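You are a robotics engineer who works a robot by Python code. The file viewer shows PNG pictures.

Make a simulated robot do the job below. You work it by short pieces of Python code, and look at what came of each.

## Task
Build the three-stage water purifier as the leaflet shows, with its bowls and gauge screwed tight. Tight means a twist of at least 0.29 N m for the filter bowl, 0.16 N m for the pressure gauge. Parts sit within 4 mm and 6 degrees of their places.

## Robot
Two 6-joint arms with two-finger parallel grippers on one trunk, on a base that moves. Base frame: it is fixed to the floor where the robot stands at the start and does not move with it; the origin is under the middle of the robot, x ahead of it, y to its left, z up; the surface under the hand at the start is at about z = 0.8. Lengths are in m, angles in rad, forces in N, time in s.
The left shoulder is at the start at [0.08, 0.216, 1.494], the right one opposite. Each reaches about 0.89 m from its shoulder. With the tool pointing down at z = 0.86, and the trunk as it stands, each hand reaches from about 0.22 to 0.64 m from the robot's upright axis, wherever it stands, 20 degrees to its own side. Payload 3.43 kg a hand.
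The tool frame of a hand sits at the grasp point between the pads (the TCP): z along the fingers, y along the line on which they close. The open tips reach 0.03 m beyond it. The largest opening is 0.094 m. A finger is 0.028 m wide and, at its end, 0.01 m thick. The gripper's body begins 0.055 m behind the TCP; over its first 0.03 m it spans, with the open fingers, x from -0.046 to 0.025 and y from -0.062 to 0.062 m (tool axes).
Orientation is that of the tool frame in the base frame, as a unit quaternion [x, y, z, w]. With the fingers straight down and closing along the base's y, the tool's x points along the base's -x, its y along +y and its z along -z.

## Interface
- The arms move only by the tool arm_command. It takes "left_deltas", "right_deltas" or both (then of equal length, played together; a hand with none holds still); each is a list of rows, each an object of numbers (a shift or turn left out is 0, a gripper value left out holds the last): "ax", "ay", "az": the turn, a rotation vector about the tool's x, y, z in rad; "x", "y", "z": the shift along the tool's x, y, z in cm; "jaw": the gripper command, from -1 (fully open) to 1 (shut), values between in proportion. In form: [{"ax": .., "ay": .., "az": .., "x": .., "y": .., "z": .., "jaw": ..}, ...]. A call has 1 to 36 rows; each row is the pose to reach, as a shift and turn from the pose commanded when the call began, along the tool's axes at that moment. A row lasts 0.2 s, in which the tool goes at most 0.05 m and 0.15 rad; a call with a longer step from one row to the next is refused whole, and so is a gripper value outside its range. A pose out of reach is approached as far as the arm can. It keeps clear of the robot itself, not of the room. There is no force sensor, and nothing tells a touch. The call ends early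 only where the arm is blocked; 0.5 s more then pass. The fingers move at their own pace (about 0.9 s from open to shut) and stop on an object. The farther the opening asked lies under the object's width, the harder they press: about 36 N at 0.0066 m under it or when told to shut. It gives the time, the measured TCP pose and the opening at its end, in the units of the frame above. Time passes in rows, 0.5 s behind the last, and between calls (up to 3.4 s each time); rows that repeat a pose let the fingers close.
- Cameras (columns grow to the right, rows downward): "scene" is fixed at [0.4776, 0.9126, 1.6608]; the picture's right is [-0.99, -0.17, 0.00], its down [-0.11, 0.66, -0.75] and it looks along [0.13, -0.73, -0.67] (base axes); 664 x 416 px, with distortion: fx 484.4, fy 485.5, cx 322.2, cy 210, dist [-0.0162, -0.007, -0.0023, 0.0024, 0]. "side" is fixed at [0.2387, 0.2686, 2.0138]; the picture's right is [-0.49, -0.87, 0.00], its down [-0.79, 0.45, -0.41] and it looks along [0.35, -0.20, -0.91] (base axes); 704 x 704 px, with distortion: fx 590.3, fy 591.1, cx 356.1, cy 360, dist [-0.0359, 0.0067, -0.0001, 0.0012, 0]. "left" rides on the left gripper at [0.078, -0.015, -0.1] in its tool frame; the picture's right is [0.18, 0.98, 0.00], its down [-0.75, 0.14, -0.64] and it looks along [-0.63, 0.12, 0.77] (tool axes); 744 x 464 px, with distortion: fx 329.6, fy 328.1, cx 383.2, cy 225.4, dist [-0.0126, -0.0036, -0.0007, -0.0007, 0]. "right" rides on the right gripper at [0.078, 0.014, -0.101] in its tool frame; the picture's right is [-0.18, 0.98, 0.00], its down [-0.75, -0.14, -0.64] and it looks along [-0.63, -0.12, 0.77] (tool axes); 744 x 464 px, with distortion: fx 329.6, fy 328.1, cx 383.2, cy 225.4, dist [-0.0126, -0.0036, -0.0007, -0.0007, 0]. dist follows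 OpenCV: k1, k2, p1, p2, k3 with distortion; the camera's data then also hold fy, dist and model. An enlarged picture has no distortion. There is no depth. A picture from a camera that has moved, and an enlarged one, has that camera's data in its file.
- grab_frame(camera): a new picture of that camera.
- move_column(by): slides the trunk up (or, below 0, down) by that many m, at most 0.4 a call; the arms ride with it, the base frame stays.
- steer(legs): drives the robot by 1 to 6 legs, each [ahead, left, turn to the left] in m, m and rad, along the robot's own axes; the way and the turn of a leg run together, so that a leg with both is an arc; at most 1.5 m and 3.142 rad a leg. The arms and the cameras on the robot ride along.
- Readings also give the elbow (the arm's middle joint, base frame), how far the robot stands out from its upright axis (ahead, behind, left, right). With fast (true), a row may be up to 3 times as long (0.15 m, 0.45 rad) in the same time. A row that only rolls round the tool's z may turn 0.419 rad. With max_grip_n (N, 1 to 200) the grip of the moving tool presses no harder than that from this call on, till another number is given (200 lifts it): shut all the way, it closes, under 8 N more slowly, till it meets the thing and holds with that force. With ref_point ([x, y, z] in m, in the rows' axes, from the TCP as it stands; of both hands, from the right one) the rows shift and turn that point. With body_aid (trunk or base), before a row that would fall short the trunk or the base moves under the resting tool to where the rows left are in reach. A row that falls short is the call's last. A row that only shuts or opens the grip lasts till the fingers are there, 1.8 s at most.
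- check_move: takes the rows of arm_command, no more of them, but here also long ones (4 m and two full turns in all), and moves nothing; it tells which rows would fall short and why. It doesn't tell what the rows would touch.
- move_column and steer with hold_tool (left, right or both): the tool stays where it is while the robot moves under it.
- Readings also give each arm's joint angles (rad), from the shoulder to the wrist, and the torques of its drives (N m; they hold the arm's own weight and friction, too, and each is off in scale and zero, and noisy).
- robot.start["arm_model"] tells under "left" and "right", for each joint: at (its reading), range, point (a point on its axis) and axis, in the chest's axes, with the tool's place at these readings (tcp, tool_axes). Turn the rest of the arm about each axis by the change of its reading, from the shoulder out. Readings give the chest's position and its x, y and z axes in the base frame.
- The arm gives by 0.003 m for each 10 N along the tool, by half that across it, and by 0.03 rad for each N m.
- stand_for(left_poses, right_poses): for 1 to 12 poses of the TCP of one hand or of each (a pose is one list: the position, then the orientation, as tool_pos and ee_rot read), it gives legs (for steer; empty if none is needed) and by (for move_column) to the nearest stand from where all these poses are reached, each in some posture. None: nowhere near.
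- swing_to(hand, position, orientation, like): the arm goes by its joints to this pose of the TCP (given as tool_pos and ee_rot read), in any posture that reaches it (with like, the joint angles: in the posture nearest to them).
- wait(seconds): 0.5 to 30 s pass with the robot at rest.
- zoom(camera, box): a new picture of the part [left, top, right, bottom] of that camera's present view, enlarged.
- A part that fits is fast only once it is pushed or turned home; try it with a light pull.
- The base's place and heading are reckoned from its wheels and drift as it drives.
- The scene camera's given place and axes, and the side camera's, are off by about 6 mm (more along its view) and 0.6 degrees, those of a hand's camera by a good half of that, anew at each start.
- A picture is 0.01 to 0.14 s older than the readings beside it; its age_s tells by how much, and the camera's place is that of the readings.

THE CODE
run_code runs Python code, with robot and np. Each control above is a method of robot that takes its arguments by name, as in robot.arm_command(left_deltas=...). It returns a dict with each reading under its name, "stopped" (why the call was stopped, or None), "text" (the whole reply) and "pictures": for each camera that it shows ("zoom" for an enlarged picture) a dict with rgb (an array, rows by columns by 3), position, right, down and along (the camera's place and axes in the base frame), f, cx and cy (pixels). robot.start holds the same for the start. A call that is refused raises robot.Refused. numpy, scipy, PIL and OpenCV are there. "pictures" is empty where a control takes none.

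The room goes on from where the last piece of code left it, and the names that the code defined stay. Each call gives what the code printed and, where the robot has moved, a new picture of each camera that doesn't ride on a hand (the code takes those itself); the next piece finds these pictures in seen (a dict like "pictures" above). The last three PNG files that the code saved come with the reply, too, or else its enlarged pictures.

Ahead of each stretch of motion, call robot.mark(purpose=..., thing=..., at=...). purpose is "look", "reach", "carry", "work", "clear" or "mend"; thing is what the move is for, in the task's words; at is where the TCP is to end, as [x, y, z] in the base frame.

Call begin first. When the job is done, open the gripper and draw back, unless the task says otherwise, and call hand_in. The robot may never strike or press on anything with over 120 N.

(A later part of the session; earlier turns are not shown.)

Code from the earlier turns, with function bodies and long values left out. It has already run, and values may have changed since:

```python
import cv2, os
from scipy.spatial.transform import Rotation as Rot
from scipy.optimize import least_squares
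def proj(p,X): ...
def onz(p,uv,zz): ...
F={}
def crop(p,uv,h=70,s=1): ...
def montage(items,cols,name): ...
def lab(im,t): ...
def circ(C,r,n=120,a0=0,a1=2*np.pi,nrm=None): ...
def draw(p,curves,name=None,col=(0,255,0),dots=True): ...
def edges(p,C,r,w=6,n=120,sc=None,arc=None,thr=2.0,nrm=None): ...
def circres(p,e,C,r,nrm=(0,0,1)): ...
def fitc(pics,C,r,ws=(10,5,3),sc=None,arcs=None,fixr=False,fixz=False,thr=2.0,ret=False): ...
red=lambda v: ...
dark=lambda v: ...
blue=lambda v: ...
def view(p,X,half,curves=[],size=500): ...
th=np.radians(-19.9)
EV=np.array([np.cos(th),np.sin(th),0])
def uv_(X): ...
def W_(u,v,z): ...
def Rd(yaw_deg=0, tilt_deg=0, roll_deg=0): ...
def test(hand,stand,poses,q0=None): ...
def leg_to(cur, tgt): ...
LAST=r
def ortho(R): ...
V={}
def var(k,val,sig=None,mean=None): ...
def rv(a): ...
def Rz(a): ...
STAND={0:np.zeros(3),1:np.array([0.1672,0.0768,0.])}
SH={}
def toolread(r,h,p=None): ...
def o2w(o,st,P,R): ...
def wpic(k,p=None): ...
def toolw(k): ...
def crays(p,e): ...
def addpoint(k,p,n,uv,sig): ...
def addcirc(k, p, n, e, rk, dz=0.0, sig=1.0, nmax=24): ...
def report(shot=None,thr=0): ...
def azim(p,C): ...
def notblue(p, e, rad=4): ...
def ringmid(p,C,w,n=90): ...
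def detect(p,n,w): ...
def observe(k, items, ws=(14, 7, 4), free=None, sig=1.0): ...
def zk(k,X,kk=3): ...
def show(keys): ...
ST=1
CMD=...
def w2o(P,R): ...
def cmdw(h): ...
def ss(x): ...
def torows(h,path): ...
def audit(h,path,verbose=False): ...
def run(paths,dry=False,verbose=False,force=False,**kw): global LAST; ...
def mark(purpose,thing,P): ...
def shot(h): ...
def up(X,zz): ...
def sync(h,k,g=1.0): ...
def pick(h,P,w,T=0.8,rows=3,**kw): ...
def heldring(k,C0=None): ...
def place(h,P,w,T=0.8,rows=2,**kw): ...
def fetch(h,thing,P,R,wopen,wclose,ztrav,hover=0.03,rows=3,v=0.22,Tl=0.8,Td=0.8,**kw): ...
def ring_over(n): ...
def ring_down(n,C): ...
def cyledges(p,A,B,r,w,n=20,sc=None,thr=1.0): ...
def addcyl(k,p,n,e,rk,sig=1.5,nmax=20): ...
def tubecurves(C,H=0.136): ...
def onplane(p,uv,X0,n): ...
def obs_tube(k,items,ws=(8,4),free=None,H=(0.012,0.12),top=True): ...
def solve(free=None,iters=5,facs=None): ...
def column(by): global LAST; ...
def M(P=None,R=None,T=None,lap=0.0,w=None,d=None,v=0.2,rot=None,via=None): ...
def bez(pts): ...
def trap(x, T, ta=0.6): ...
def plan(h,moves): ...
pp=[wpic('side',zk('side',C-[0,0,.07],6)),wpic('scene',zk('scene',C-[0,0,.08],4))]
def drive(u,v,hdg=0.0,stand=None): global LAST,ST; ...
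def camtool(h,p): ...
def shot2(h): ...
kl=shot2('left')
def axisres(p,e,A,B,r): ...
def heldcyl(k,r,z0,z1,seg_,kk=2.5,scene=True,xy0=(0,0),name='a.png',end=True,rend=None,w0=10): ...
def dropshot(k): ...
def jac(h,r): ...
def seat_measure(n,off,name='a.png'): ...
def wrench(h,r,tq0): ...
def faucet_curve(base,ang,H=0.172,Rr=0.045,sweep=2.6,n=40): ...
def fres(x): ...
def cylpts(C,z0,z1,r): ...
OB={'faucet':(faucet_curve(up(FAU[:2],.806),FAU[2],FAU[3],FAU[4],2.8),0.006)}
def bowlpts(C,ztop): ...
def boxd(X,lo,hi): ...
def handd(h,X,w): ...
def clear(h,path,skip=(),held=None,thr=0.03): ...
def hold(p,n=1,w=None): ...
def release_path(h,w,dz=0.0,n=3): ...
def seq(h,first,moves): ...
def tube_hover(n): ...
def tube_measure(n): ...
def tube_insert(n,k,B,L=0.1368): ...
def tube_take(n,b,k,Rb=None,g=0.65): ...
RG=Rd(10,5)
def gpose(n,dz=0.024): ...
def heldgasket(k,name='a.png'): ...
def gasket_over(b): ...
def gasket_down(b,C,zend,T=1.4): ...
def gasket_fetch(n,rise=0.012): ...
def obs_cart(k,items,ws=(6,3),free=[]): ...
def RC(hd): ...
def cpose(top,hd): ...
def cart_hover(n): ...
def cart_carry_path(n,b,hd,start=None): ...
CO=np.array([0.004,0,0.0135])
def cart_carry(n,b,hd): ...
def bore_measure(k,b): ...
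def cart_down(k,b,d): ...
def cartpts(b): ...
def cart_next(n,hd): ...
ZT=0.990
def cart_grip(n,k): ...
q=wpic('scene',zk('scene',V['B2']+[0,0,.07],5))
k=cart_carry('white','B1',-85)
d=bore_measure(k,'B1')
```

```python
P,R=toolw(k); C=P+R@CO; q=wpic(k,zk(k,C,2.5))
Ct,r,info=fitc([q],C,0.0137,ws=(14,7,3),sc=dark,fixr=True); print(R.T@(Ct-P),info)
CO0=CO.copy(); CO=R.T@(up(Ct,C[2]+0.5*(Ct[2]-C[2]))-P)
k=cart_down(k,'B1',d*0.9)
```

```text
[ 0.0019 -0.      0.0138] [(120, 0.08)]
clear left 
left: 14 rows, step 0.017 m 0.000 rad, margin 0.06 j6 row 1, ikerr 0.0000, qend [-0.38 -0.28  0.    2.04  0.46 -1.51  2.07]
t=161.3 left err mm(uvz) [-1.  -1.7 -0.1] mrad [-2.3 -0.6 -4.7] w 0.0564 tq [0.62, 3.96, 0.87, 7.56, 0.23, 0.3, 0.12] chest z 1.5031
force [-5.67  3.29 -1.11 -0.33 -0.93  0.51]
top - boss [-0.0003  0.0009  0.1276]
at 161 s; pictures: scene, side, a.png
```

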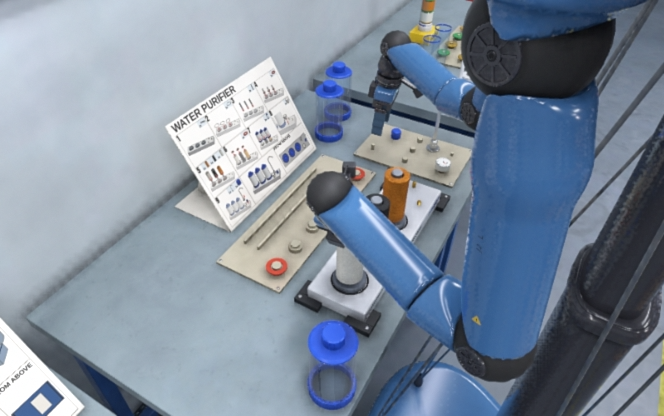

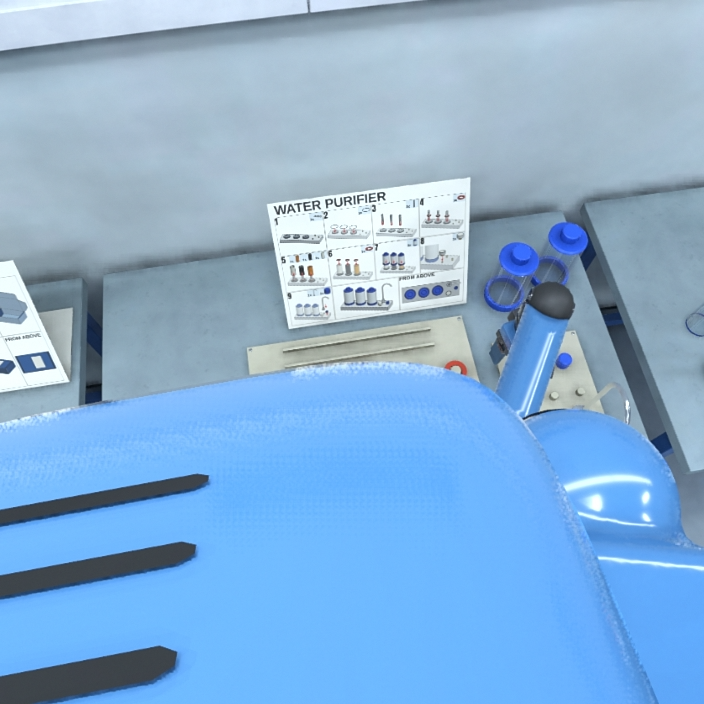

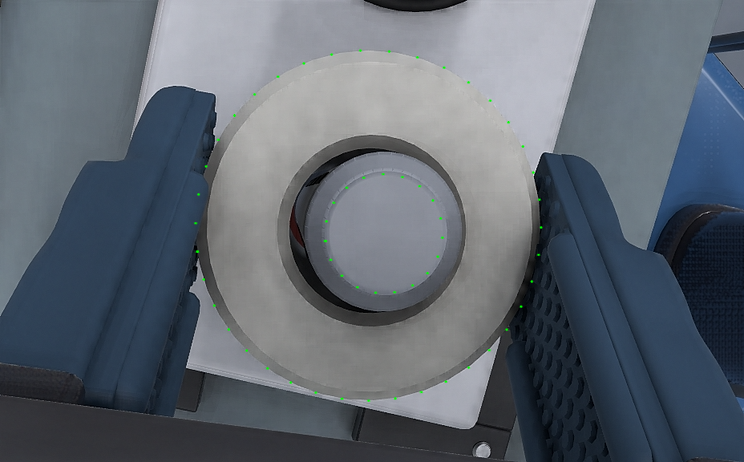

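```python
OB['M1']=cartpts('B1'); CO=CO0
Pc=cmdw('left')[0]; PL=W_(-0.616,0.70,1.06); RL=Rd(163)
pl=seq('left',release_path('left',0.084,0.001,3),[M(d=[0,0,0.06],T=0.8),M(PL,RL,lap=0.4,v=0.2,w=0.06,via=[Pc+W_(-0.03,0.14,0.07)])])
G=gpose('G6',0.0265)-EV*0.0005
pr=plan('right',[M(up(G,G[2]+0.05),v=0.15,w=0.066),M(G,T=1.0,lap=0.4)])
pr=[(*cmdw('right'),CMD['right'][2])]*max(0,len(pl)-len(pr)-4)+hold(hold(pr),3,0.046)
clear('left',pl,thr=.04); clear('right',pr,thr=.04)
mark('reach','gasket',G)
run({'left':pl,'right':pr}); assert 0.047<LAST['right_gripper_width']<0.052
k=shot('right'); C,nr,q=heldgasket(k); draw(q,[circ(C,.025,40,nrm=nr)],'a.png')
```

```text
clear left M1/tip 11mm@5; M1/finger 11mm@1
clear right 
left: 18 rows, step 0.035 m 0.128 rad, margin 0.10 j6 row 14, ikerr 0.0000, qend [ 0.03  0.5   0.    1.38  0.   -1.88  2.82]
right: 18 rows, step 0.028 m 0.000 rad, margin 0.37 j6 row 1, ikerr 0.0000, qend [ 0.34  0.23  0.    1.12  0.05 -1.27 -0.53]
t=165.4 left err mm(uvz) [-0.8 -1.9 -0.4] mrad [ 1.6 -1.5 -2.5] w 0.0597 tq [-0.05, 18.27, 0.87, 8.22, 0.07, 0.05, 0.19] chest z 1.503
t=165.4 right err mm(uvz) [-0.  -1.7 -0.4] mrad [ 2.1  0.9 -1.6] w 0.0486 tq [0.01, 11.19, -0.01, 6.69, -0.11, 0.0, 0.0] chest z 1.503
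held [-0.0006  0.      0.0234] tilt [ 0.0016 -0.0259] n [30, 29, 30, 8] 0.16
at 165 s; pictures: scene, side, a.png
```

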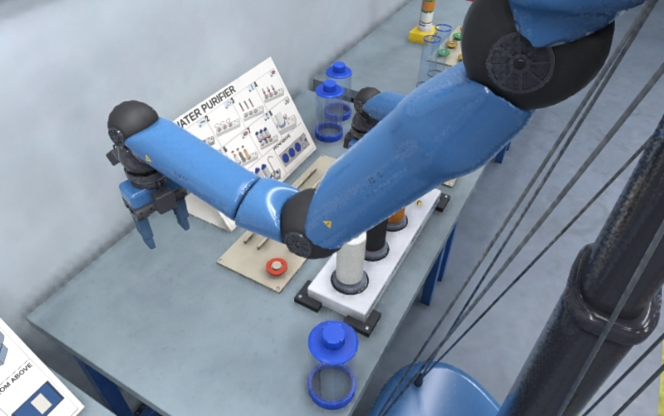

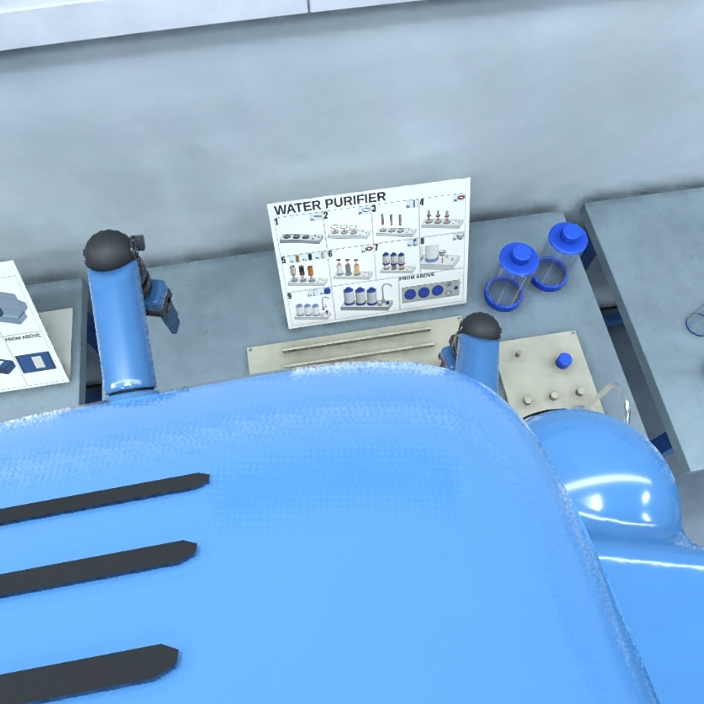

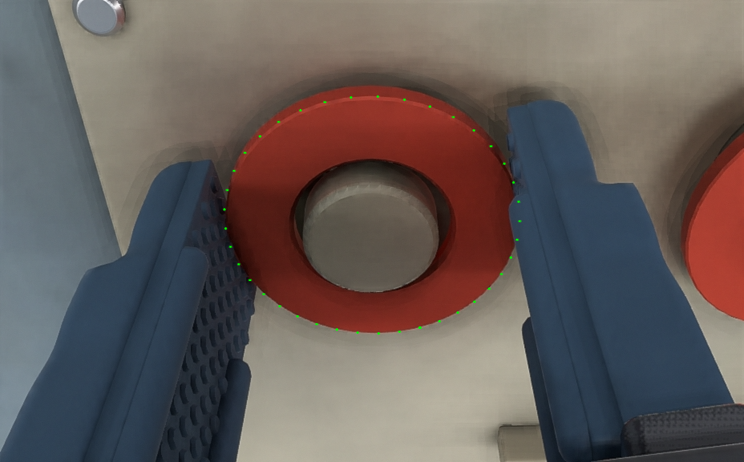

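```python
def gasket_over2(b):
    top=up(V[b],ZT+0.010)-RG@np.array([0,0,.0255]); Pc=cmdw('right')[0]
    mark('carry','gasket',up(top,1.012))
    p=plan('right',[M(d=[0,0,0.03],T=0.6),M(top+[0,0,.010],lap=0.4,v=0.2,via=[up(Pc,1.02),up(top,1.045)+EV*0.13]),M(top,T=0.4,lap=0.2)])
    p=hold(p); res=clear('right',p,held=([0,0,.0255],.025,-.002,.002)); assert min(v[0] for v in res.values())>0.006
    run({'right':p})
    k=shot('right'); P,R=toolw(k); print('tool-cmd',uv_(P-cmdw('right')[0]))
    C,nr,q=heldgasket(k)
    # the cartridge's rim and the tube's top, as the same picture shows them
    a=azim(q,V[b]); 
    Ct,r,i2=fitc([q],up(V[b],ZT-.0025),0.0124,ws=(14,7,4),fixr=True,fixz=True,thr=1.5,arcs=[(a-0.8,a+0.8)])
    print('gasket - tube top (map)',uv_(C-up(V[b],ZT)),'tube seen - map',uv_(Ct-V[b])[:2],i2)
    cur=[circ(C,.025,40,nrm=nr),circ(up(V[b],ZT-.0025),.0124,24),circ(up(V[b],.979),.029,40)]
    montage([view(q,C,.045,cur,700)['im']],1,'a.png')
    return k,C
k,C=gasket_over2('B3')
```

```text
clear right M3/held 9mm@14; M3/tip 12mm@14; M3/finger 27mm@14
right: 15 rows, step 0.037 m 0.000 rad, margin 0.08 j6 row 10, ikerr 0.0000, qend [-0.02 -0.34  0.    2.28  0.01 -1.86 -0.15]
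t=168.5 right err mm(uvz) [-0.6  0.3 -0.5] mrad [ 1.9  1.5 -1.5] w 0.0486 tq [-0.45, 1.16, 0.08, 7.5, -0.05, 0.16, -0.01] chest z 1.5031
tool-cmd [-0.0006  0.0001  0.0001]
held [-0.0009 -0.0001  0.0237] tilt [ 0.0003 -0.0309] n [28, 24, 29, 22] 0.48
gasket - tube top (map) [-0.0006  0.0008  0.012 ] tube seen - map [-0.0001  0.0005] [(120, 0.11)]
at 169 s; pictures: scene, side, a.png
```

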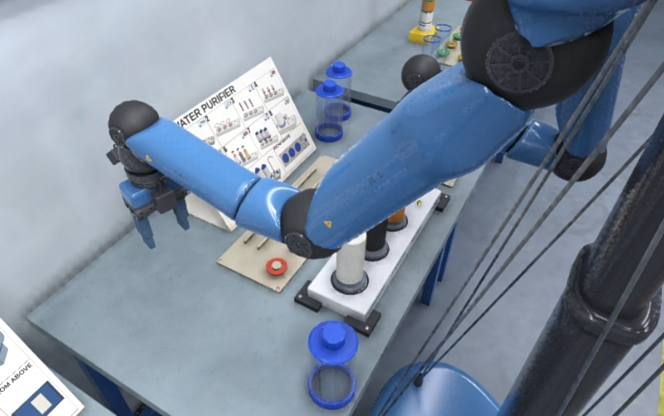

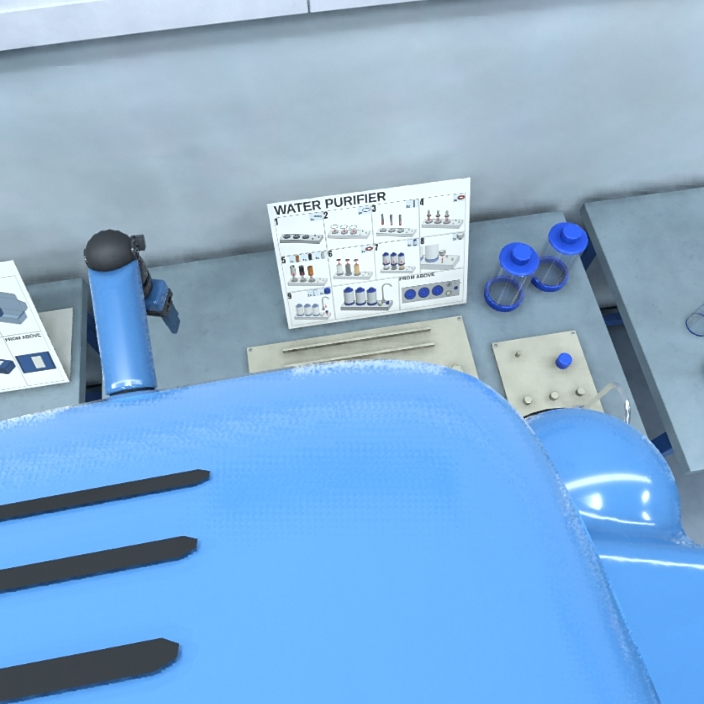

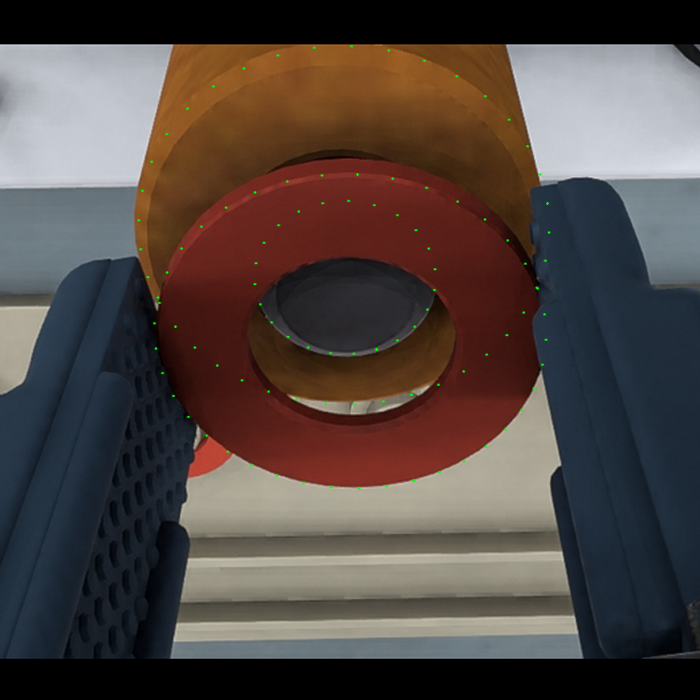

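```python
gasket_down('B3',C,1.0122,T=0.8)
def top_check(b):
    k=shot('right'); C,nr,q=heldgasket(k); print('gasket - boss',uv_(C-V[b])); draw(q,[circ(C,.025,40,nrm=nr)],'b.png')
top_check('B3')
```

```text
right: 7 rows, step 0.005 m 0.000 rad, margin 0.16 j6 row 1, ikerr 0.0000, qend [-0.02 -0.35  0.    2.25  0.01 -1.81 -0.15]
t=170.4 right err mm(uvz) [-0.7 -1.5 -0.9] mrad [ 2.2  2.7 -1.9] w 0.0663 tq [0.0, 2.02, 0.05, 7.75, -0.09, 0.05, 0.0] chest z 1.5031
held [-0.0009 -0.0001  0.0233] tilt [-0.1432  0.0533] n [2, 29, 29, 29] 0.45
gasket - boss [ 0.0001 -0.001   0.1351]
at 170 s; pictures: scene, side, b.png
```

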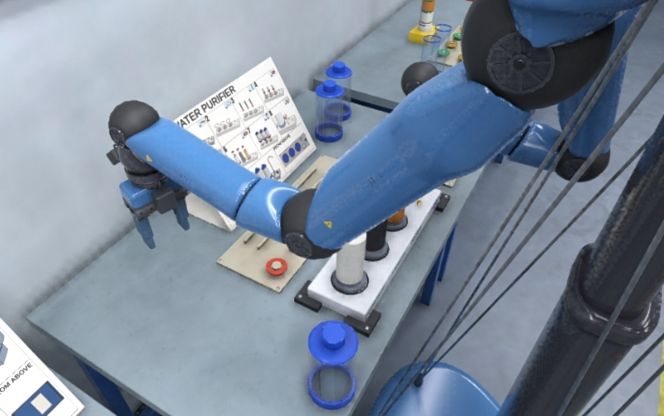

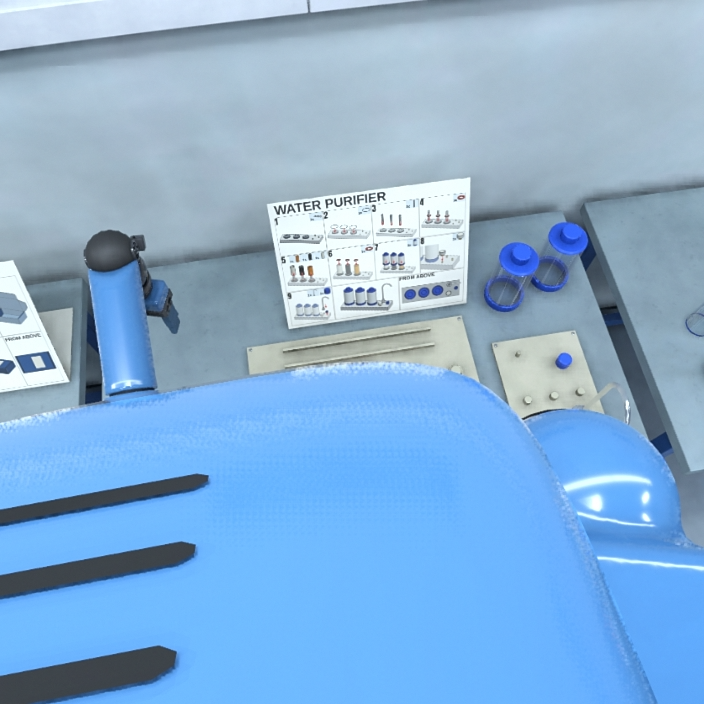

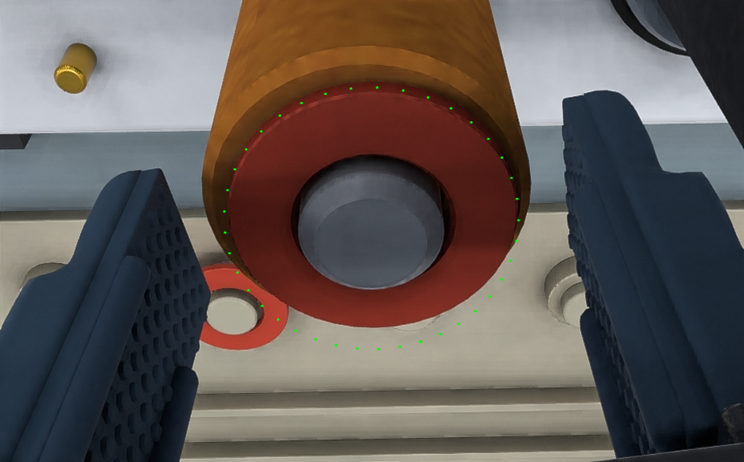

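```python
def top_check(b,name='b.png'):
    k=shot('right'); C=up(V[b],0.985); q=wpic(k,zk(k,C,2.6)); a=azim(q,C)
    E=lambda C,w:(edges(q,C,0.025,w,40,red,(a-1.2,a+1.2),4),edges(q,C,0.0137,w,40,lambda v:-red(v),(a+np.pi-1.2,a+np.pi+1.2),3))
    for w in(14,6,3):
        e1,e2=E(C,w); s=least_squares(lambda x:np.r_[circres(q,e1,x,.025),circres(q,e2,x,.0137),(x[2]-.985)/.003],C,loss='cauchy',f_scale=max(1,w/4),x_scale=.001); C=s.x
    print('gasket top - boss',uv_(C-V[b]),len(e1),len(e2),np.median(np.abs(s.fun)).round(2))
    draw(q,[circ(C,.025,40),circ(C-[0,0,.004],.025,40),circ(C,.0137,30)],name)
top_check('B3')
def gasket_fetch2(n):
    Pc=cmdw('right')[0]; G=gpose(n,0.0265)-EV*0.0005; out=-RG[:,0]*[1,1,0]; rise=0.02
    mark('reach','gasket',G)
    p=plan('right',[M(d=[0,0,rise],T=0.4),M(up(G,G[2]+0.05),lap=0.2,v=0.2,via=[Pc+[0,0,rise]+out*0.13,up(G,Pc[2]+rise)]),M(G,T=1.0,lap=0.4)])
    p=hold(hold(p),3,0.046); res=clear('right',p); assert min(v[0] for v in res.values())>0.003
    run({'right':p}); assert 0.047<LAST['right_gripper_width']<0.052
gasket_fetch2('G5')
k,C=gasket_over2('B2')
```

```text
gasket top - boss [-0.     -0.0009  0.1326] 34 40 0.29
clear right M3/tip 6mm@1; M3/finger 23mm@1
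right: 18 rows, step 0.040 m 0.000 rad, margin 0.10 j6 row 4, ikerr 0.0000, qend [ 0.15  0.16  0.    1.21  0.03 -1.29 -0.34]
t=174.7 right err mm(uvz) [-0.1 -1.   0.5] mrad [ 1.8  2.4 -2.7] w 0.0484 tq [-0.23, 10.5, 0.48, 7.19, -0.04, 0.08, 0.0] chest z 1.5031
clear right M2/held 9mm@14; M2/tip 12mm@14; M2/finger 27mm@14
right: 15 rows, step 0.039 m 0.000 rad, margin 0.08 j6 row 10, ikerr 0.0000, qend [-0.47 -0.26  0.    2.22 -0.03 -1.88  0.29]
t=177.9 right err mm(uvz) [ 1.  -0.4 -1.6] mrad [ 2.   1.9 -2.1] w 0.0484 tq [-0.35, 3.78, 0.3, 7.22, -0.12, 0.06, 0.07] chest z 1.5031
tool-cmd [ 0.0005  0.0003 -0.0014]
held [-0.0007  0.0001  0.0233] tilt [ 0.009  -0.0199] n [30, 28, 30, 29] 0.59
gasket - tube top (map) [0.0003 0.0008 0.0109] tube seen - map [0.0003 0.0004] [(120, 0.11)]
at 178 s; pictures: scene, side, b.png, a.png
```

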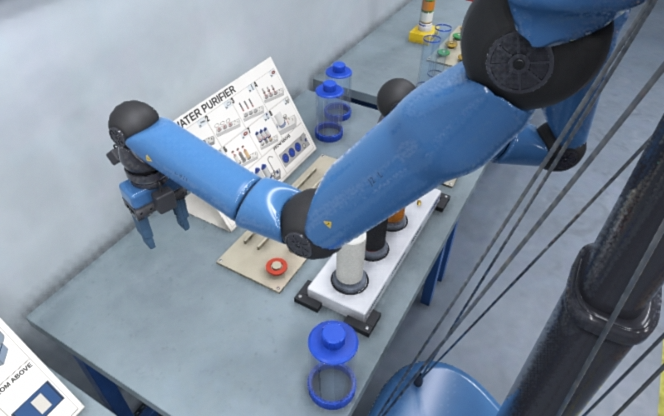

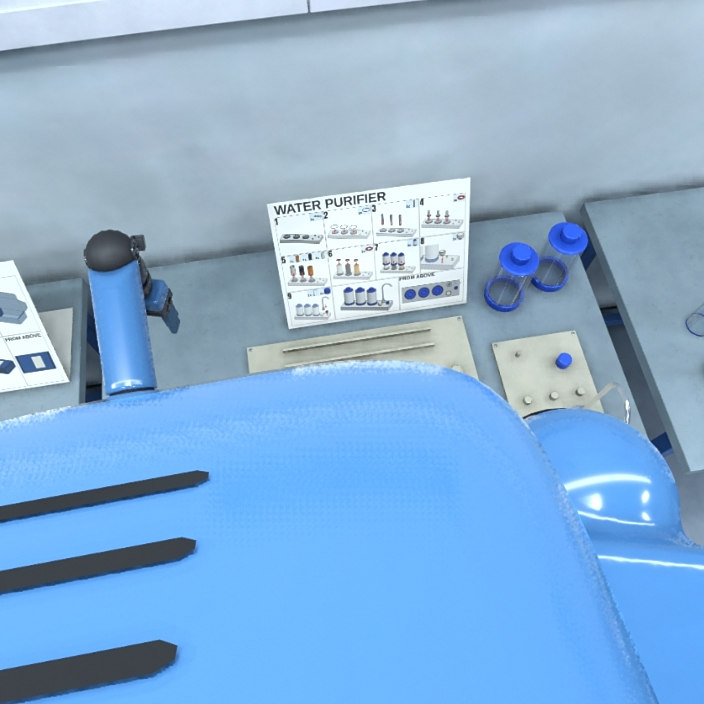

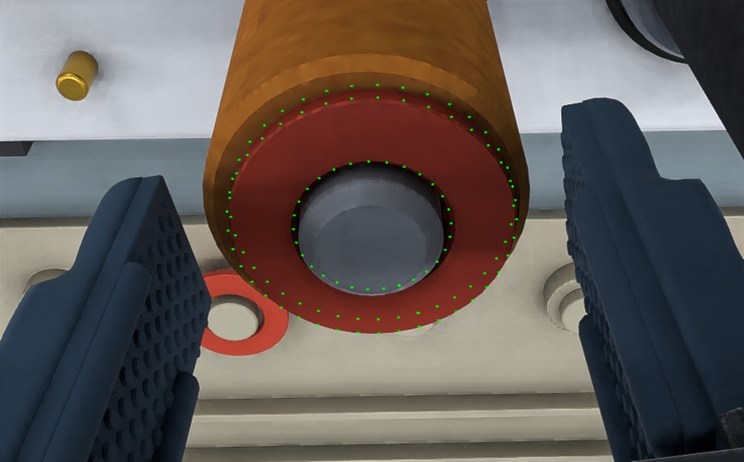

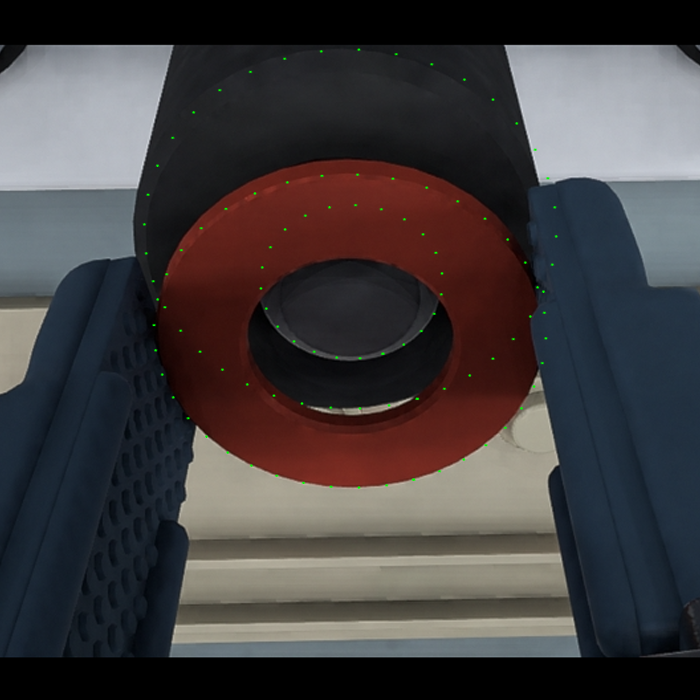

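```python
gasket_down('B2',C,1.0125,T=0.8); top_check('B2')
gasket_fetch2('G1')
k,C=gasket_over2('B1')
```

```text
right: 7 rows, step 0.005 m 0.000 rad, margin 0.14 j6 row 1, ikerr 0.0000, qend [-0.47 -0.27  0.    2.18 -0.03 -1.83  0.29]
t=179.6 right err mm(uvz) [ 0.8 -1.8 -0.2] mrad [ 1.9  2.4 -1.2] w 0.0666 tq [-0.13, 3.12, 0.38, 7.79, -0.11, 0.09, 0.05] chest z 1.5031
gasket top - boss [ 0.0003 -0.0012  0.133 ] 40 40 0.25
clear right M2/tip 6mm@1; M1/cam 22mm@12; M2/finger 23mm@1
right: 19 rows, step 0.039 m 0.000 rad, margin 0.10 j6 row 4, ikerr 0.0000, qend [-0.58  0.42  0.    0.82 -0.04 -1.16  0.42]
t=184.0 right err mm(uvz) [ 1.5 -2.  -0.9] mrad [ 0.3  4.2 -1.4] w 0.0482 tq [-0.01, 14.76, 0.25, 7.09, -0.1, 0.09, -0.04] chest z 1.5031
clear right M1/held 9mm@13; M1/tip 12mm@13; M1/cam 22mm@3; M1/finger 27mm@13
right: 14 rows, step 0.036 m 0.000 rad, margin 0.07 j6 row 11, ikerr 0.0000, qend [-0.79 -0.07  0.    2.05 -0.05 -1.9   0.59]
t=186.9 right err mm(uvz) [ 0.7 -1.  -2. ] mrad [-0.1  4.8 -1.8] w 0.0482 tq [0.19, 6.4, 0.16, 7.66, -0.03, 0.13, -0.01] chest z 1.5031
tool-cmd [ 0.0006 -0.001  -0.0013]
held [-0.0018  0.0001  0.0226] tilt [0.0089 0.0428] n [28, 28, 30, 30] 0.42
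gasket - tube top (map) [0.0003 0.0004 0.0117] tube seen - map [-0.0002 -0.0006] [(83, 0.51)]
at 187 s; pictures: scene, side, b.png, a.png
```

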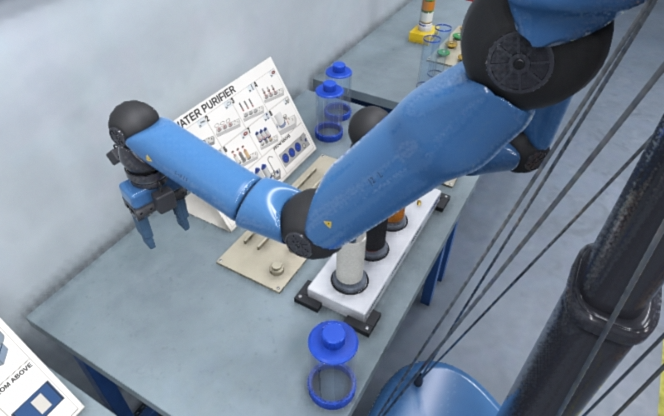

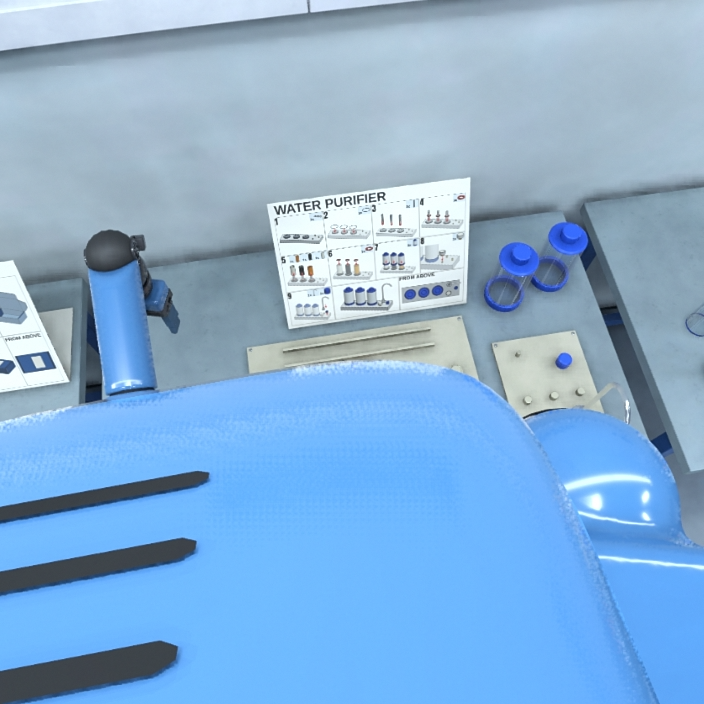

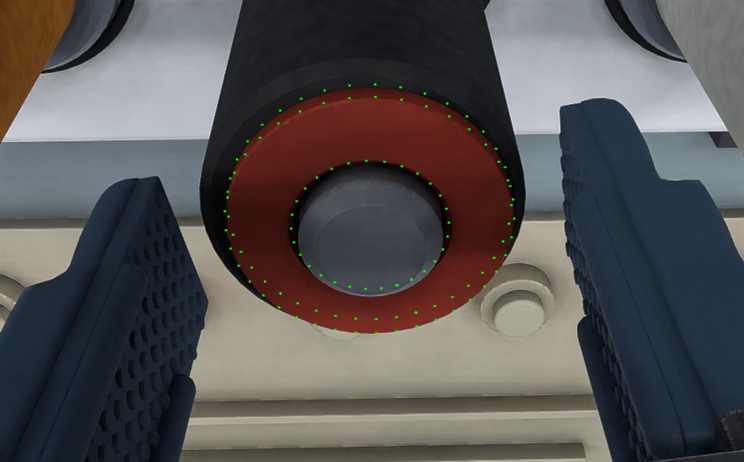

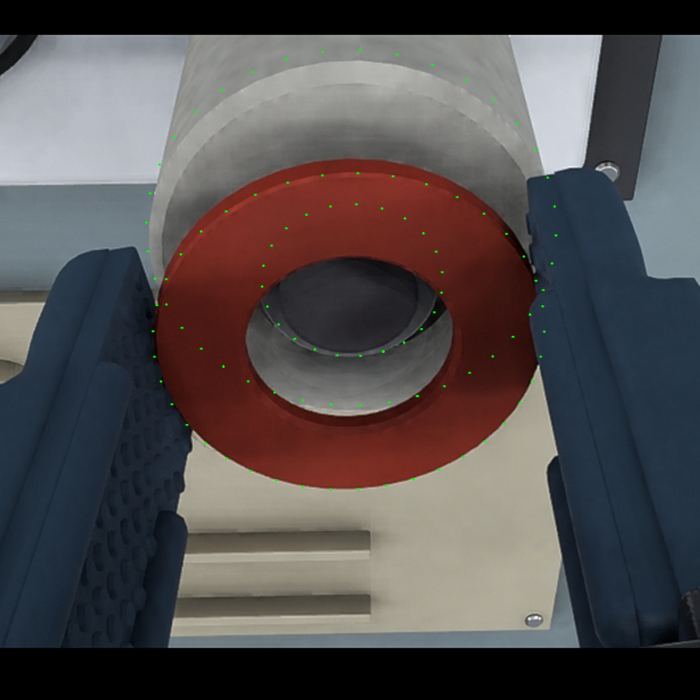

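```python
gasket_down('B1',C,1.013,T=0.8); top_check('B1')
```

```text
right: 7 rows, step 0.004 m 0.000 rad, margin 0.11 j6 row 1, ikerr 0.0000, qend [-0.79 -0.08  0.    2.02 -0.05 -1.86  0.59]
t=188.8 right err mm(uvz) [ 1.  -1.  -0.8] mrad [ 0.8  3.  -1.5] w 0.0663 tq [-0.03, 6.43, 0.23, 7.59, -0.1, 0.03, -0.04] chest z 1.5027
gasket top - boss [0.0009 0.0004 0.1331] 40 40 0.32
at 189 s; pictures: scene, side, b.png
```

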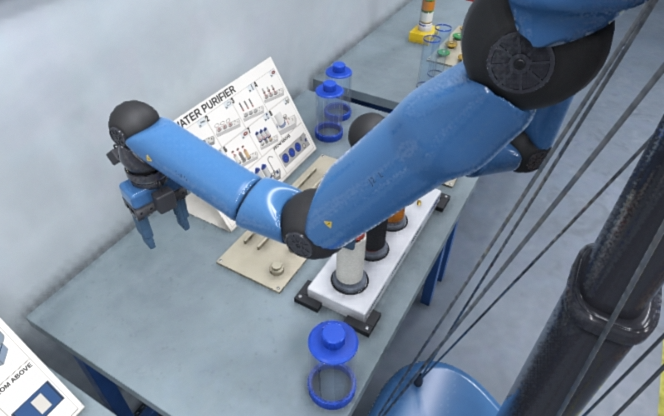

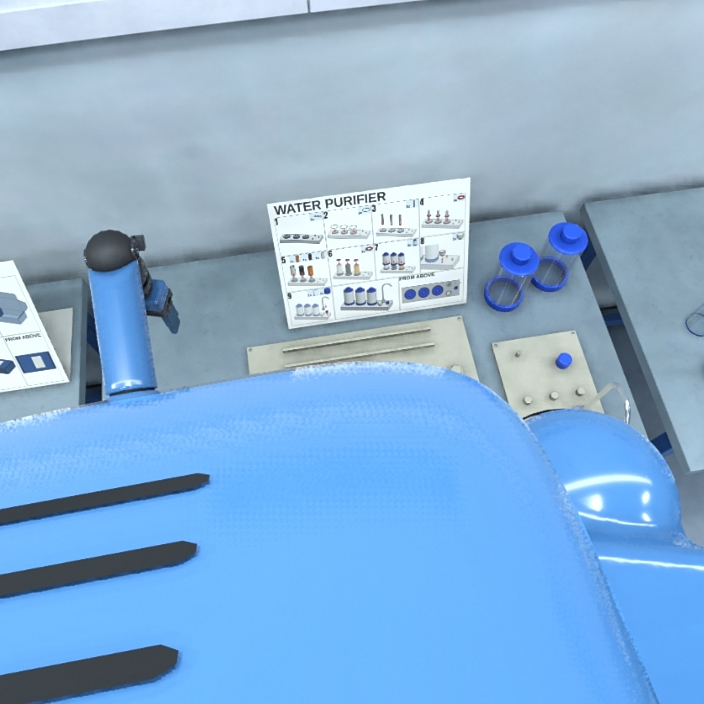

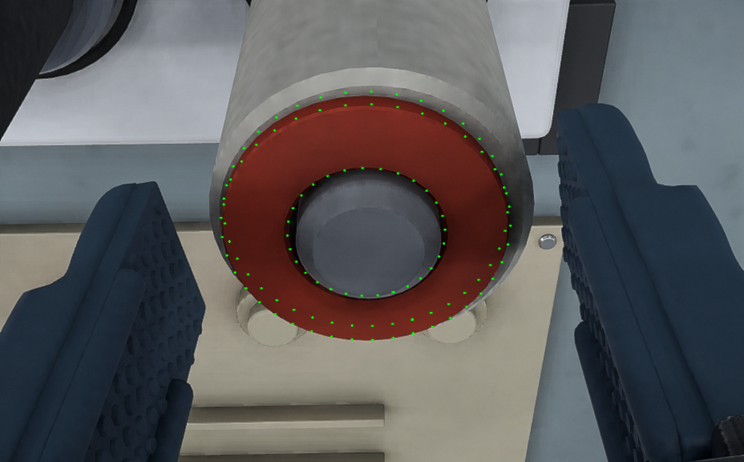

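```python
Pc=cmdw('right')[0]; out=-RG[:,0]*[1,1,0]; PR=W_(-0.04,0.75,1.13)
mark('clear','gasket',PR)
p=plan('right',[M(d=[0,0,.02],T=0.4),M(PR,Rd(30),lap=0.2,v=0.22,w=0.06,via=[Pc+[0,0,.02]+out*0.15,W_(-0.2,0.72,1.08)])])
clear('right',p,thr=.06); run({'right':p})
S3=(-0.38,-0.252,0,1.503)
b=uv_(V['B1']); print('r to B1',np.hypot(b[0]-(S3[0]-.216),b[1]-(S3[1]+.08)))
test('left',S3,[('bL',up(F['bL'],0.991),Rd(163)),('bL',up(F['bL'],1.06),Rd(163)),('B1',up(V['B1'],1.195),Rd(145))],LAST['left_joint angles'])
test('left',(-0.38,-0.252,0,1.37),[('B1',up(V['B1'],1.06),Rd(145)),('B1',up(V['B1'],1.03),Rd(145))],LAST['left_joint angles'])
```

```text
clear right M1/tip 7mm@1; M1/finger 23mm@1; M2/tip 37mm@1; M2/finger 37mm@1
right: 17 rows, step 0.041 m 0.028 rad, margin 0.06 j6 row 11, ikerr 0.0000, qend [ 0.22  0.75  0.    1.17  0.   -1.92 -0.75]
t=192.6 right err mm(uvz) [-0.7 -0.3 -1.7] mrad [ 0.8 -1.4 -3.1] w 0.0602 tq [-0.52, 19.62, 0.39, 8.01, -0.13, -0.03, 0.0] chest z 1.5027
r to B1 0.6278509099663603
bL         err 0.000 margin 0.20 (j7) q [ 0.04  0.48  0.    1.2   0.   -1.68  2.81] elbow [-0.604  0.027  1.198]
bL         err 0.000 margin 0.12 (j6) q [ 0.04  0.5   0.    1.38  0.   -1.88  2.81] elbow [-0.604  0.033  1.203]
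B1         err 0.000 margin 0.08 (j6) q [-0.32  0.96  0.    0.97  0.   -1.93  2.85] elbow [-0.496  0.129  1.324]
B1         err 0.000 margin 0.09 (j6) q [-0.32  0.95  0.    0.97  0.   -1.92  2.85] elbow [-0.496  0.129  1.191]
B1         err 0.000 margin 0.15 (j7) q [-0.32  0.93  0.    0.92  0.   -1.85  2.85] elbow [-0.497  0.124  1.183]
at 193 s; pictures: scene, side
```

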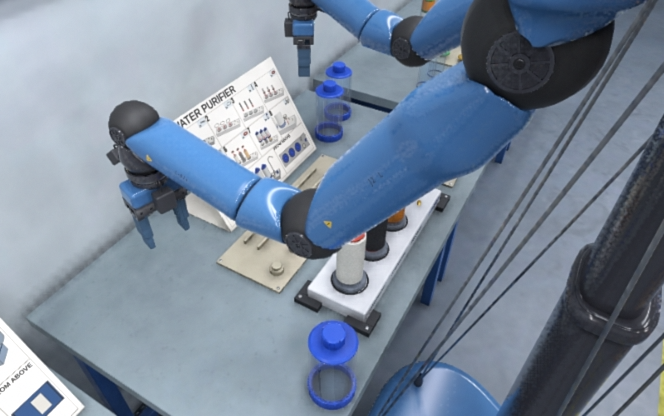

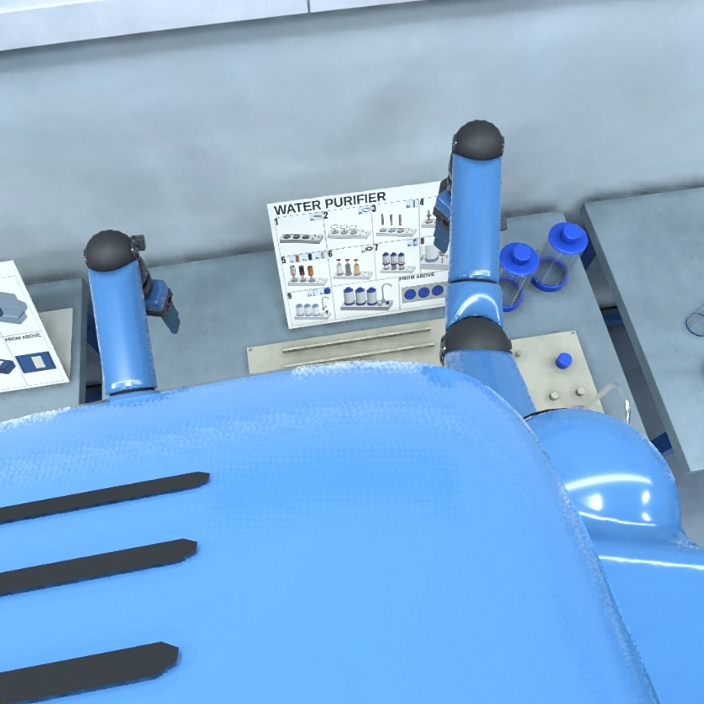

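```python
q=wpic(kl); print('rack foot',uv_(onz(q,(617,220),0)),'line',uv_(onz(q,(620,5),0)),uv_(onz(q,(470,272),0)))
assert uv_(onz(q,(617,220),0))[1]<-0.85
def drive(u,v,hdg=0.0):
    global LAST,ST
    c0=np.array(LAST['chest position']); A0=ortho(np.array(LAST['chest axes']).T); h0=np.arctan2(A0[1,0],A0[0,0])
    o=V['odo%d'%ST]; cw,_=o2w(o,ST,c0,np.eye(3)); hw=h0+o[5]
    T=W_(u,v,0); leg=leg_to((cw[0],cw[1],hw),(T[0],T[1],th+np.radians(hdg)))
    if abs(leg[2])<0.02: leg=leg_to((cw[0],cw[1],hw),(T[0],T[1],hw))
    print('leg',leg)
    r=robot.steer(legs=[leg]); print(r['text']); LAST=r
    c1=np.array(r['chest position']); A1=ortho(np.array(r['chest axes']).T); h1=np.arctan2(A1[1,0],A1[0,0])
    c1=c1-A1[:,2]*c1[2]*0.7*np.array([1,1,0]); c0=c0-A0[:,2]*c0[2]*0.7*np.array([1,1,0])
    D=Rz(h1-h0)
    for h in CMD:
        z0=CMD[h][0][2]; CMD[h][0]=D@(CMD[h][0]-c0)+c1; CMD[h][0][2]=z0; CMD[h][1]=D@CMD[h][1]
    n=max(STAND)+1; STAND[n]=np.r_[c1[:2],0]; pw,_=o2w(o,ST,STAND[n],np.eye(3))
    var('odo%d'%n,np.r_[(pw-STAND[n])[:2],0,0,0,o[5]],[.01,.01,.0004,.0005,.0005,.02]); ST=n
    for h in CMD: print(h,'err',(uv_(toolread(r,h)[0]-CMD[h][0])*1000).round(1),uv_(cmdw(h)[0]))
mark('reach','filter bowl',up(F['bL'],0.991))
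drive(-0.38,-0.26)
```

```text
rack foot [-1.5499 -1.05    0.    ] line [-0.8191 -0.545   0.    ] [-2.0026 -0.5212  0.    ]
leg [-0.3606760576405656, -0.007073665877680405, 0.0]
t: 195.6
left_tool_pos: [0.5169, 0.4672, 1.0605]
left_ee_rot: [0.95, -0.312, 0.002, 0.0]
left_gripper_width: 0.0597
left_joint angles: [0.03, 0.492, 0.0, 1.393, -0.002, -1.883, 2.813]
left_joint torques: [0.42, 18.59, 0.8, 8.48, 0.13, 0.09, 0.13]
left_elbow: [0.219, 0.5595, 1.2009]
right_tool_pos: [0.3784, -0.0922, 1.1301]
right_ee_rot: [-0.095, 0.995, 0.001, 0.002]
right_gripper_width: 0.0602
right_joint angles: [0.22, 0.745, 0.0, 1.169, 0.002, -1.913, -0.745]
right_joint torques: [-0.23, 19.33, 0.41, 7.75, -0.05, -0.08, 0.01]
right_elbow: [0.1129, 0.0737, 1.261]
trunk travel left (down, up): [-0.835, 0.005]
robot x, y, heading: [-0.1229, 0.4452, -0.333]
stands out: [0.699, 0.382, 0.383, 0.397]
chest position: [-0.1232, 0.4445, 1.503]
chest axes: [[0.9442, -0.3292, 0.0011], [0.3292, 0.9442, 0.0001], [-0.0011, 0.0003, 1.0]]
left err [ 0.2 -2.8  0.1] [-0.6121  0.3334  1.0601]
right err [-1.6 -1.2 -0.2] [-0.0364  0.3866  1.1301]
at 196 s; pictures: scene, side
```

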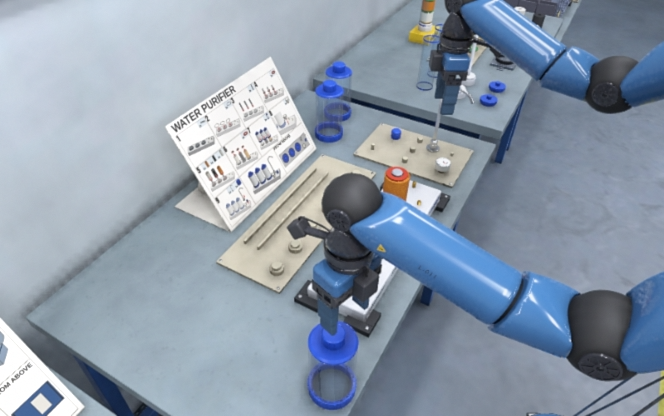

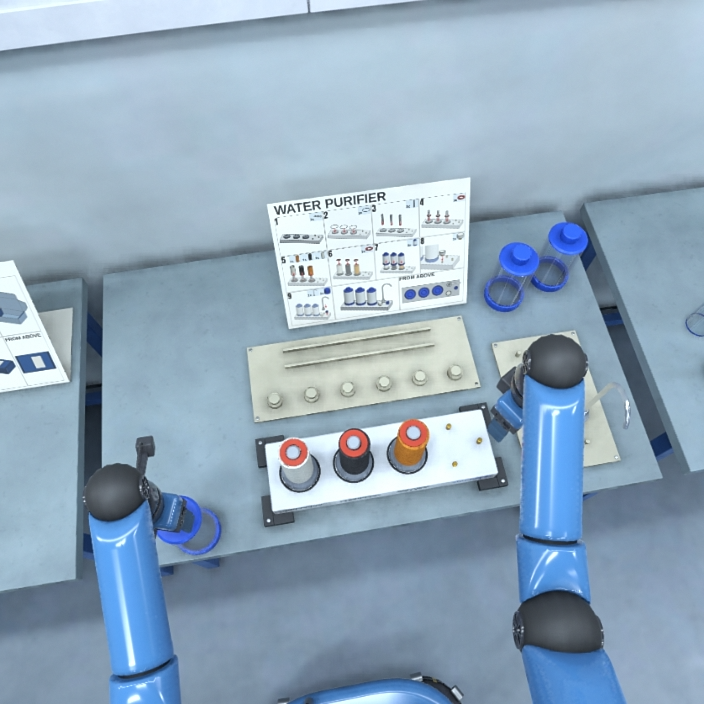

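```python
ppb=[wpic('side',pp[0]),wpic('scene',pp[1])]
C0=F['bL']
def arc(q,C,near,half=1.3): a=azim(q,C)+(np.pi if near else 0); return (a-half,a+half)
for nm,dz,r,sc,arcs in [('lid far',-.024,.043,blue,[arc(q,C0,0,1.5) for q in ppb]),('lid near',-.024,.043,blue,[arc(q,C0,1,1.5) for q in ppb]),('ring bottom',-.177,.046,blue,[arc(q,C0,1,1.4) for q in ppb]),('knob flat',0,.018,None,None),('lid flat',-.020,.039,None,None)]:
    C,rr,info=fitc(ppb,C0+[0,0,dz],r,ws=(6,4,2.5),sc=sc,arcs=arcs,thr=.5); print(nm,uv_(C),round(rr,4),info)
kl=shot2('left'); kr=shot2('right')
for h,kk in(('left',kl),('right',kr)): print(h,uv_(SH[kk]['P']-CMD[h][0])*1000,Rot.from_matrix(SH[kk]['R']@CMD[h][1].T).as_rotvec()*1000)
def bowlcurves(C,nr=None,n=40):
    nr=np.array([0,0,1.]) if nr is None else nr
    return [circ(C+nr*dz,r,n,nrm=nr) for r,dz in((.018,0),(.043,-.024),(.046,-.1765))]
cur=bowlcurves(C0)+[circ(V[b],.035,40) for b in('B1','B2','B3')]+[circ(V[n],.002,8) for n in('c1','c2','c3','c4','p_gau','p_cap','p_fau','t1d','t2a','t2b')]
draw(wpic(kl),cur,'a.png'); draw(wpic(kr),cur,'b.png')
```

```text
lid far [-0.617   0.3466  0.955 ] 0.0424 [(120, 0.14), (120, 0.16)]
lid near [-0.617   0.3467  0.9527] 0.0423 [(120, 0.19), (118, 0.18)]
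ring bottom [-0.617   0.3467  0.7998] 0.0449 [(112, 0.19), (118, 0.12)]
knob flat [-0.6166  0.3467  0.9772] 0.019 [(78, 0.44), (71, 0.61)]
lid flat [-0.6169  0.3465  0.9592] 0.038 [(120, 0.16), (77, 0.23)]
left [-1.1944 -2.9416  0.3223] [ 0.1678 -3.7293 -4.7463]
right [-0.8962 -0.2456 -0.1867] [-1.4098 -5.6396 -1.4062]
at 196 s; pictures: a.png, b.png
```

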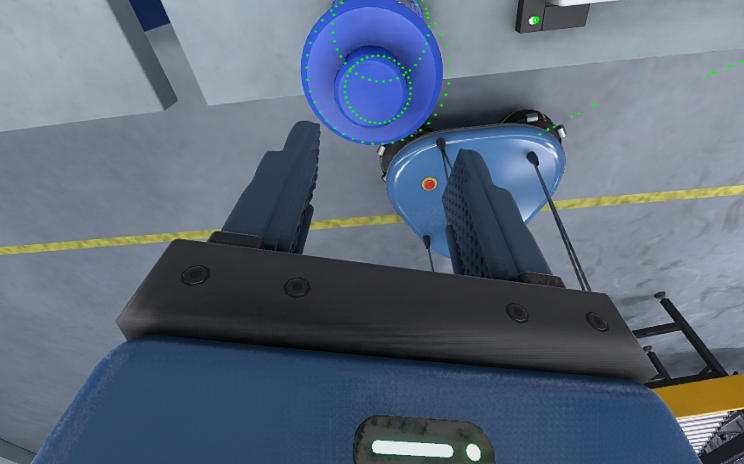

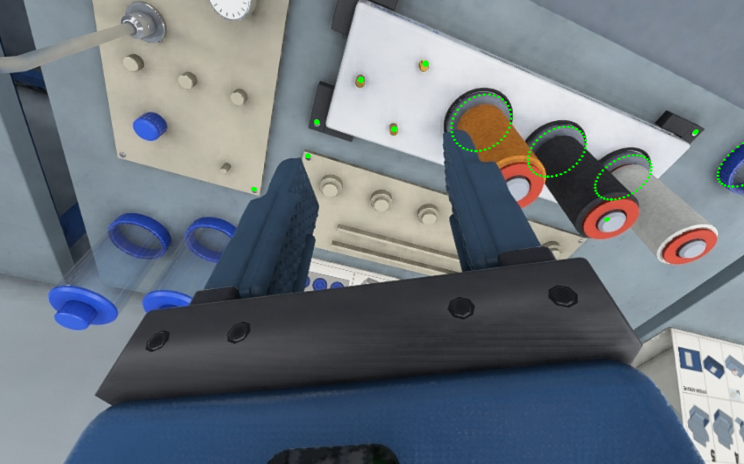

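```python
var('Tw',[0.038,0.0424,-0.0042,-0.0065,0.045,-0.1594],[.0002,.0002,.0004,.0004,.0002,.0005])
_detect=detect
def detect(p,n,w):
    if n[0]!='W': return _detect(p,n,w)
    C=V[n]; T=V['Tw']; o=[]
    o.append((edges(p,C+[0,0,T[2]],T[1],w,40,blue,arc(p,C,0,1.4),2),('Tw',1),('Tw',2)))
    o.append((edges(p,C+[0,0,T[3]],T[1],w,40,blue,arc(p,C,1,1.4),2),('Tw',1),('Tw',3)))
    o.append((edges(p,C+[0,0,T[5]],T[4],w,40,blue,arc(p,C,1,1.2),2),('Tw',4),('Tw',5)))
    return o
var('WL',W_(-0.617,0.3467,0.9592),0.05)
observe('side',[('WL',pp[0])],(3,),free=[]); observe('scene',[('WL',pp[1])],(3,),free=[]); solve(['WL','Tw'])
observe(kl,[('WL',SH[kl]['pic'])],(8,4,2)); observe(kl,[('WL',zk(kl,V['WL'],2.2))],(5,3))
for i in(1,2,3):
    var('GT%d'%i,up(V['B%d'%i],0.9856),[.002,.002,.0005])
observe('side',[('GT%d'%i,zk('side',V['GT%d'%i],6)) for i in(1,2,3)],(6,3))
observe(kr,[('GT%d'%i,zk(kr,V['GT%d'%i],4)) for i in(1,2)],(16,8,4))
def pickmont(k,names,kk=4,name='a.png',h=80):
    global PM
    PM=[]; its=[]
    for n in names:
        p=zk(k,V[n],kk); q=wpic(k,p); uv=proj(q,V[n]); im=crop(q,uv,h/2,2); cv2.drawMarker(im,(h,h),(0,255,0),cv2.MARKER_CROSS,8,1)
        its.append(lab(im,n)); PM.append((k,p,n,uv))
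    montage(its,len(its),name)
def picked(pts,sig=2.0,h=80):
    for (k,p,n,uv),pt in zip(PM,pts):
        if pt is not None: addpoint(k,p,n,uv+(np.array([pt[0]%(2*h),pt[1]%(2*h)])-h)/2,sig)
sd=solve(); show(['odo3',kl,kr,'WL','Tw','GT1','GT2','GT3']); report(kl); report(kr)
pickmont(kr,['t1d','t2a','c3','c2','p_fau','p_cap','p_gau'])
```

```text
odo3 [ 0.0007  0.0026 -0.0001  0.0002  0.0001 -0.013 ] [0.0012 0.0016 0.0004 0.0005 0.0005 0.0021]
sh47 [ 0.0001 -0.0009 -0.0002  0.0026 -0.0016  0.0001] [0.0009 0.0008 0.0006 0.0015 0.0017 0.002 ]
sh48 [-0.0001  0.001  -0.0001 -0.0011  0.0013 -0.0008] [0.0009 0.0008 0.0007 0.0015 0.0016 0.0016]
WL [0.5358 0.4624 0.9596] [0.0007 0.0005 0.0006]
Tw [ 0.038   0.0424 -0.0045 -0.0064  0.045  -0.1592] [0.0002 0.0001 0.0003 0.0003 0.0001 0.0004]
GT1 [0.5348 0.2291 0.9857] [0.0005 0.0005 0.0004]
GT2 [0.4958 0.1264 0.9857] [0.0005 0.0004 0.0003]
GT3 [0.459  0.0229 0.9851] [0.0005 0.0005 0.0005]
sh47/WL:0.3 sh47/WL:0.2 sh47/WL:0.3 sh47/WL:0.1 sh47/WL:0.4 sh47/WL:0.9
sh48/GT1:0.1 sh48/GT1:0.1 sh48/GT2:0.1 sh48/GT2:0.2
at 196 s; pictures: a.png
```

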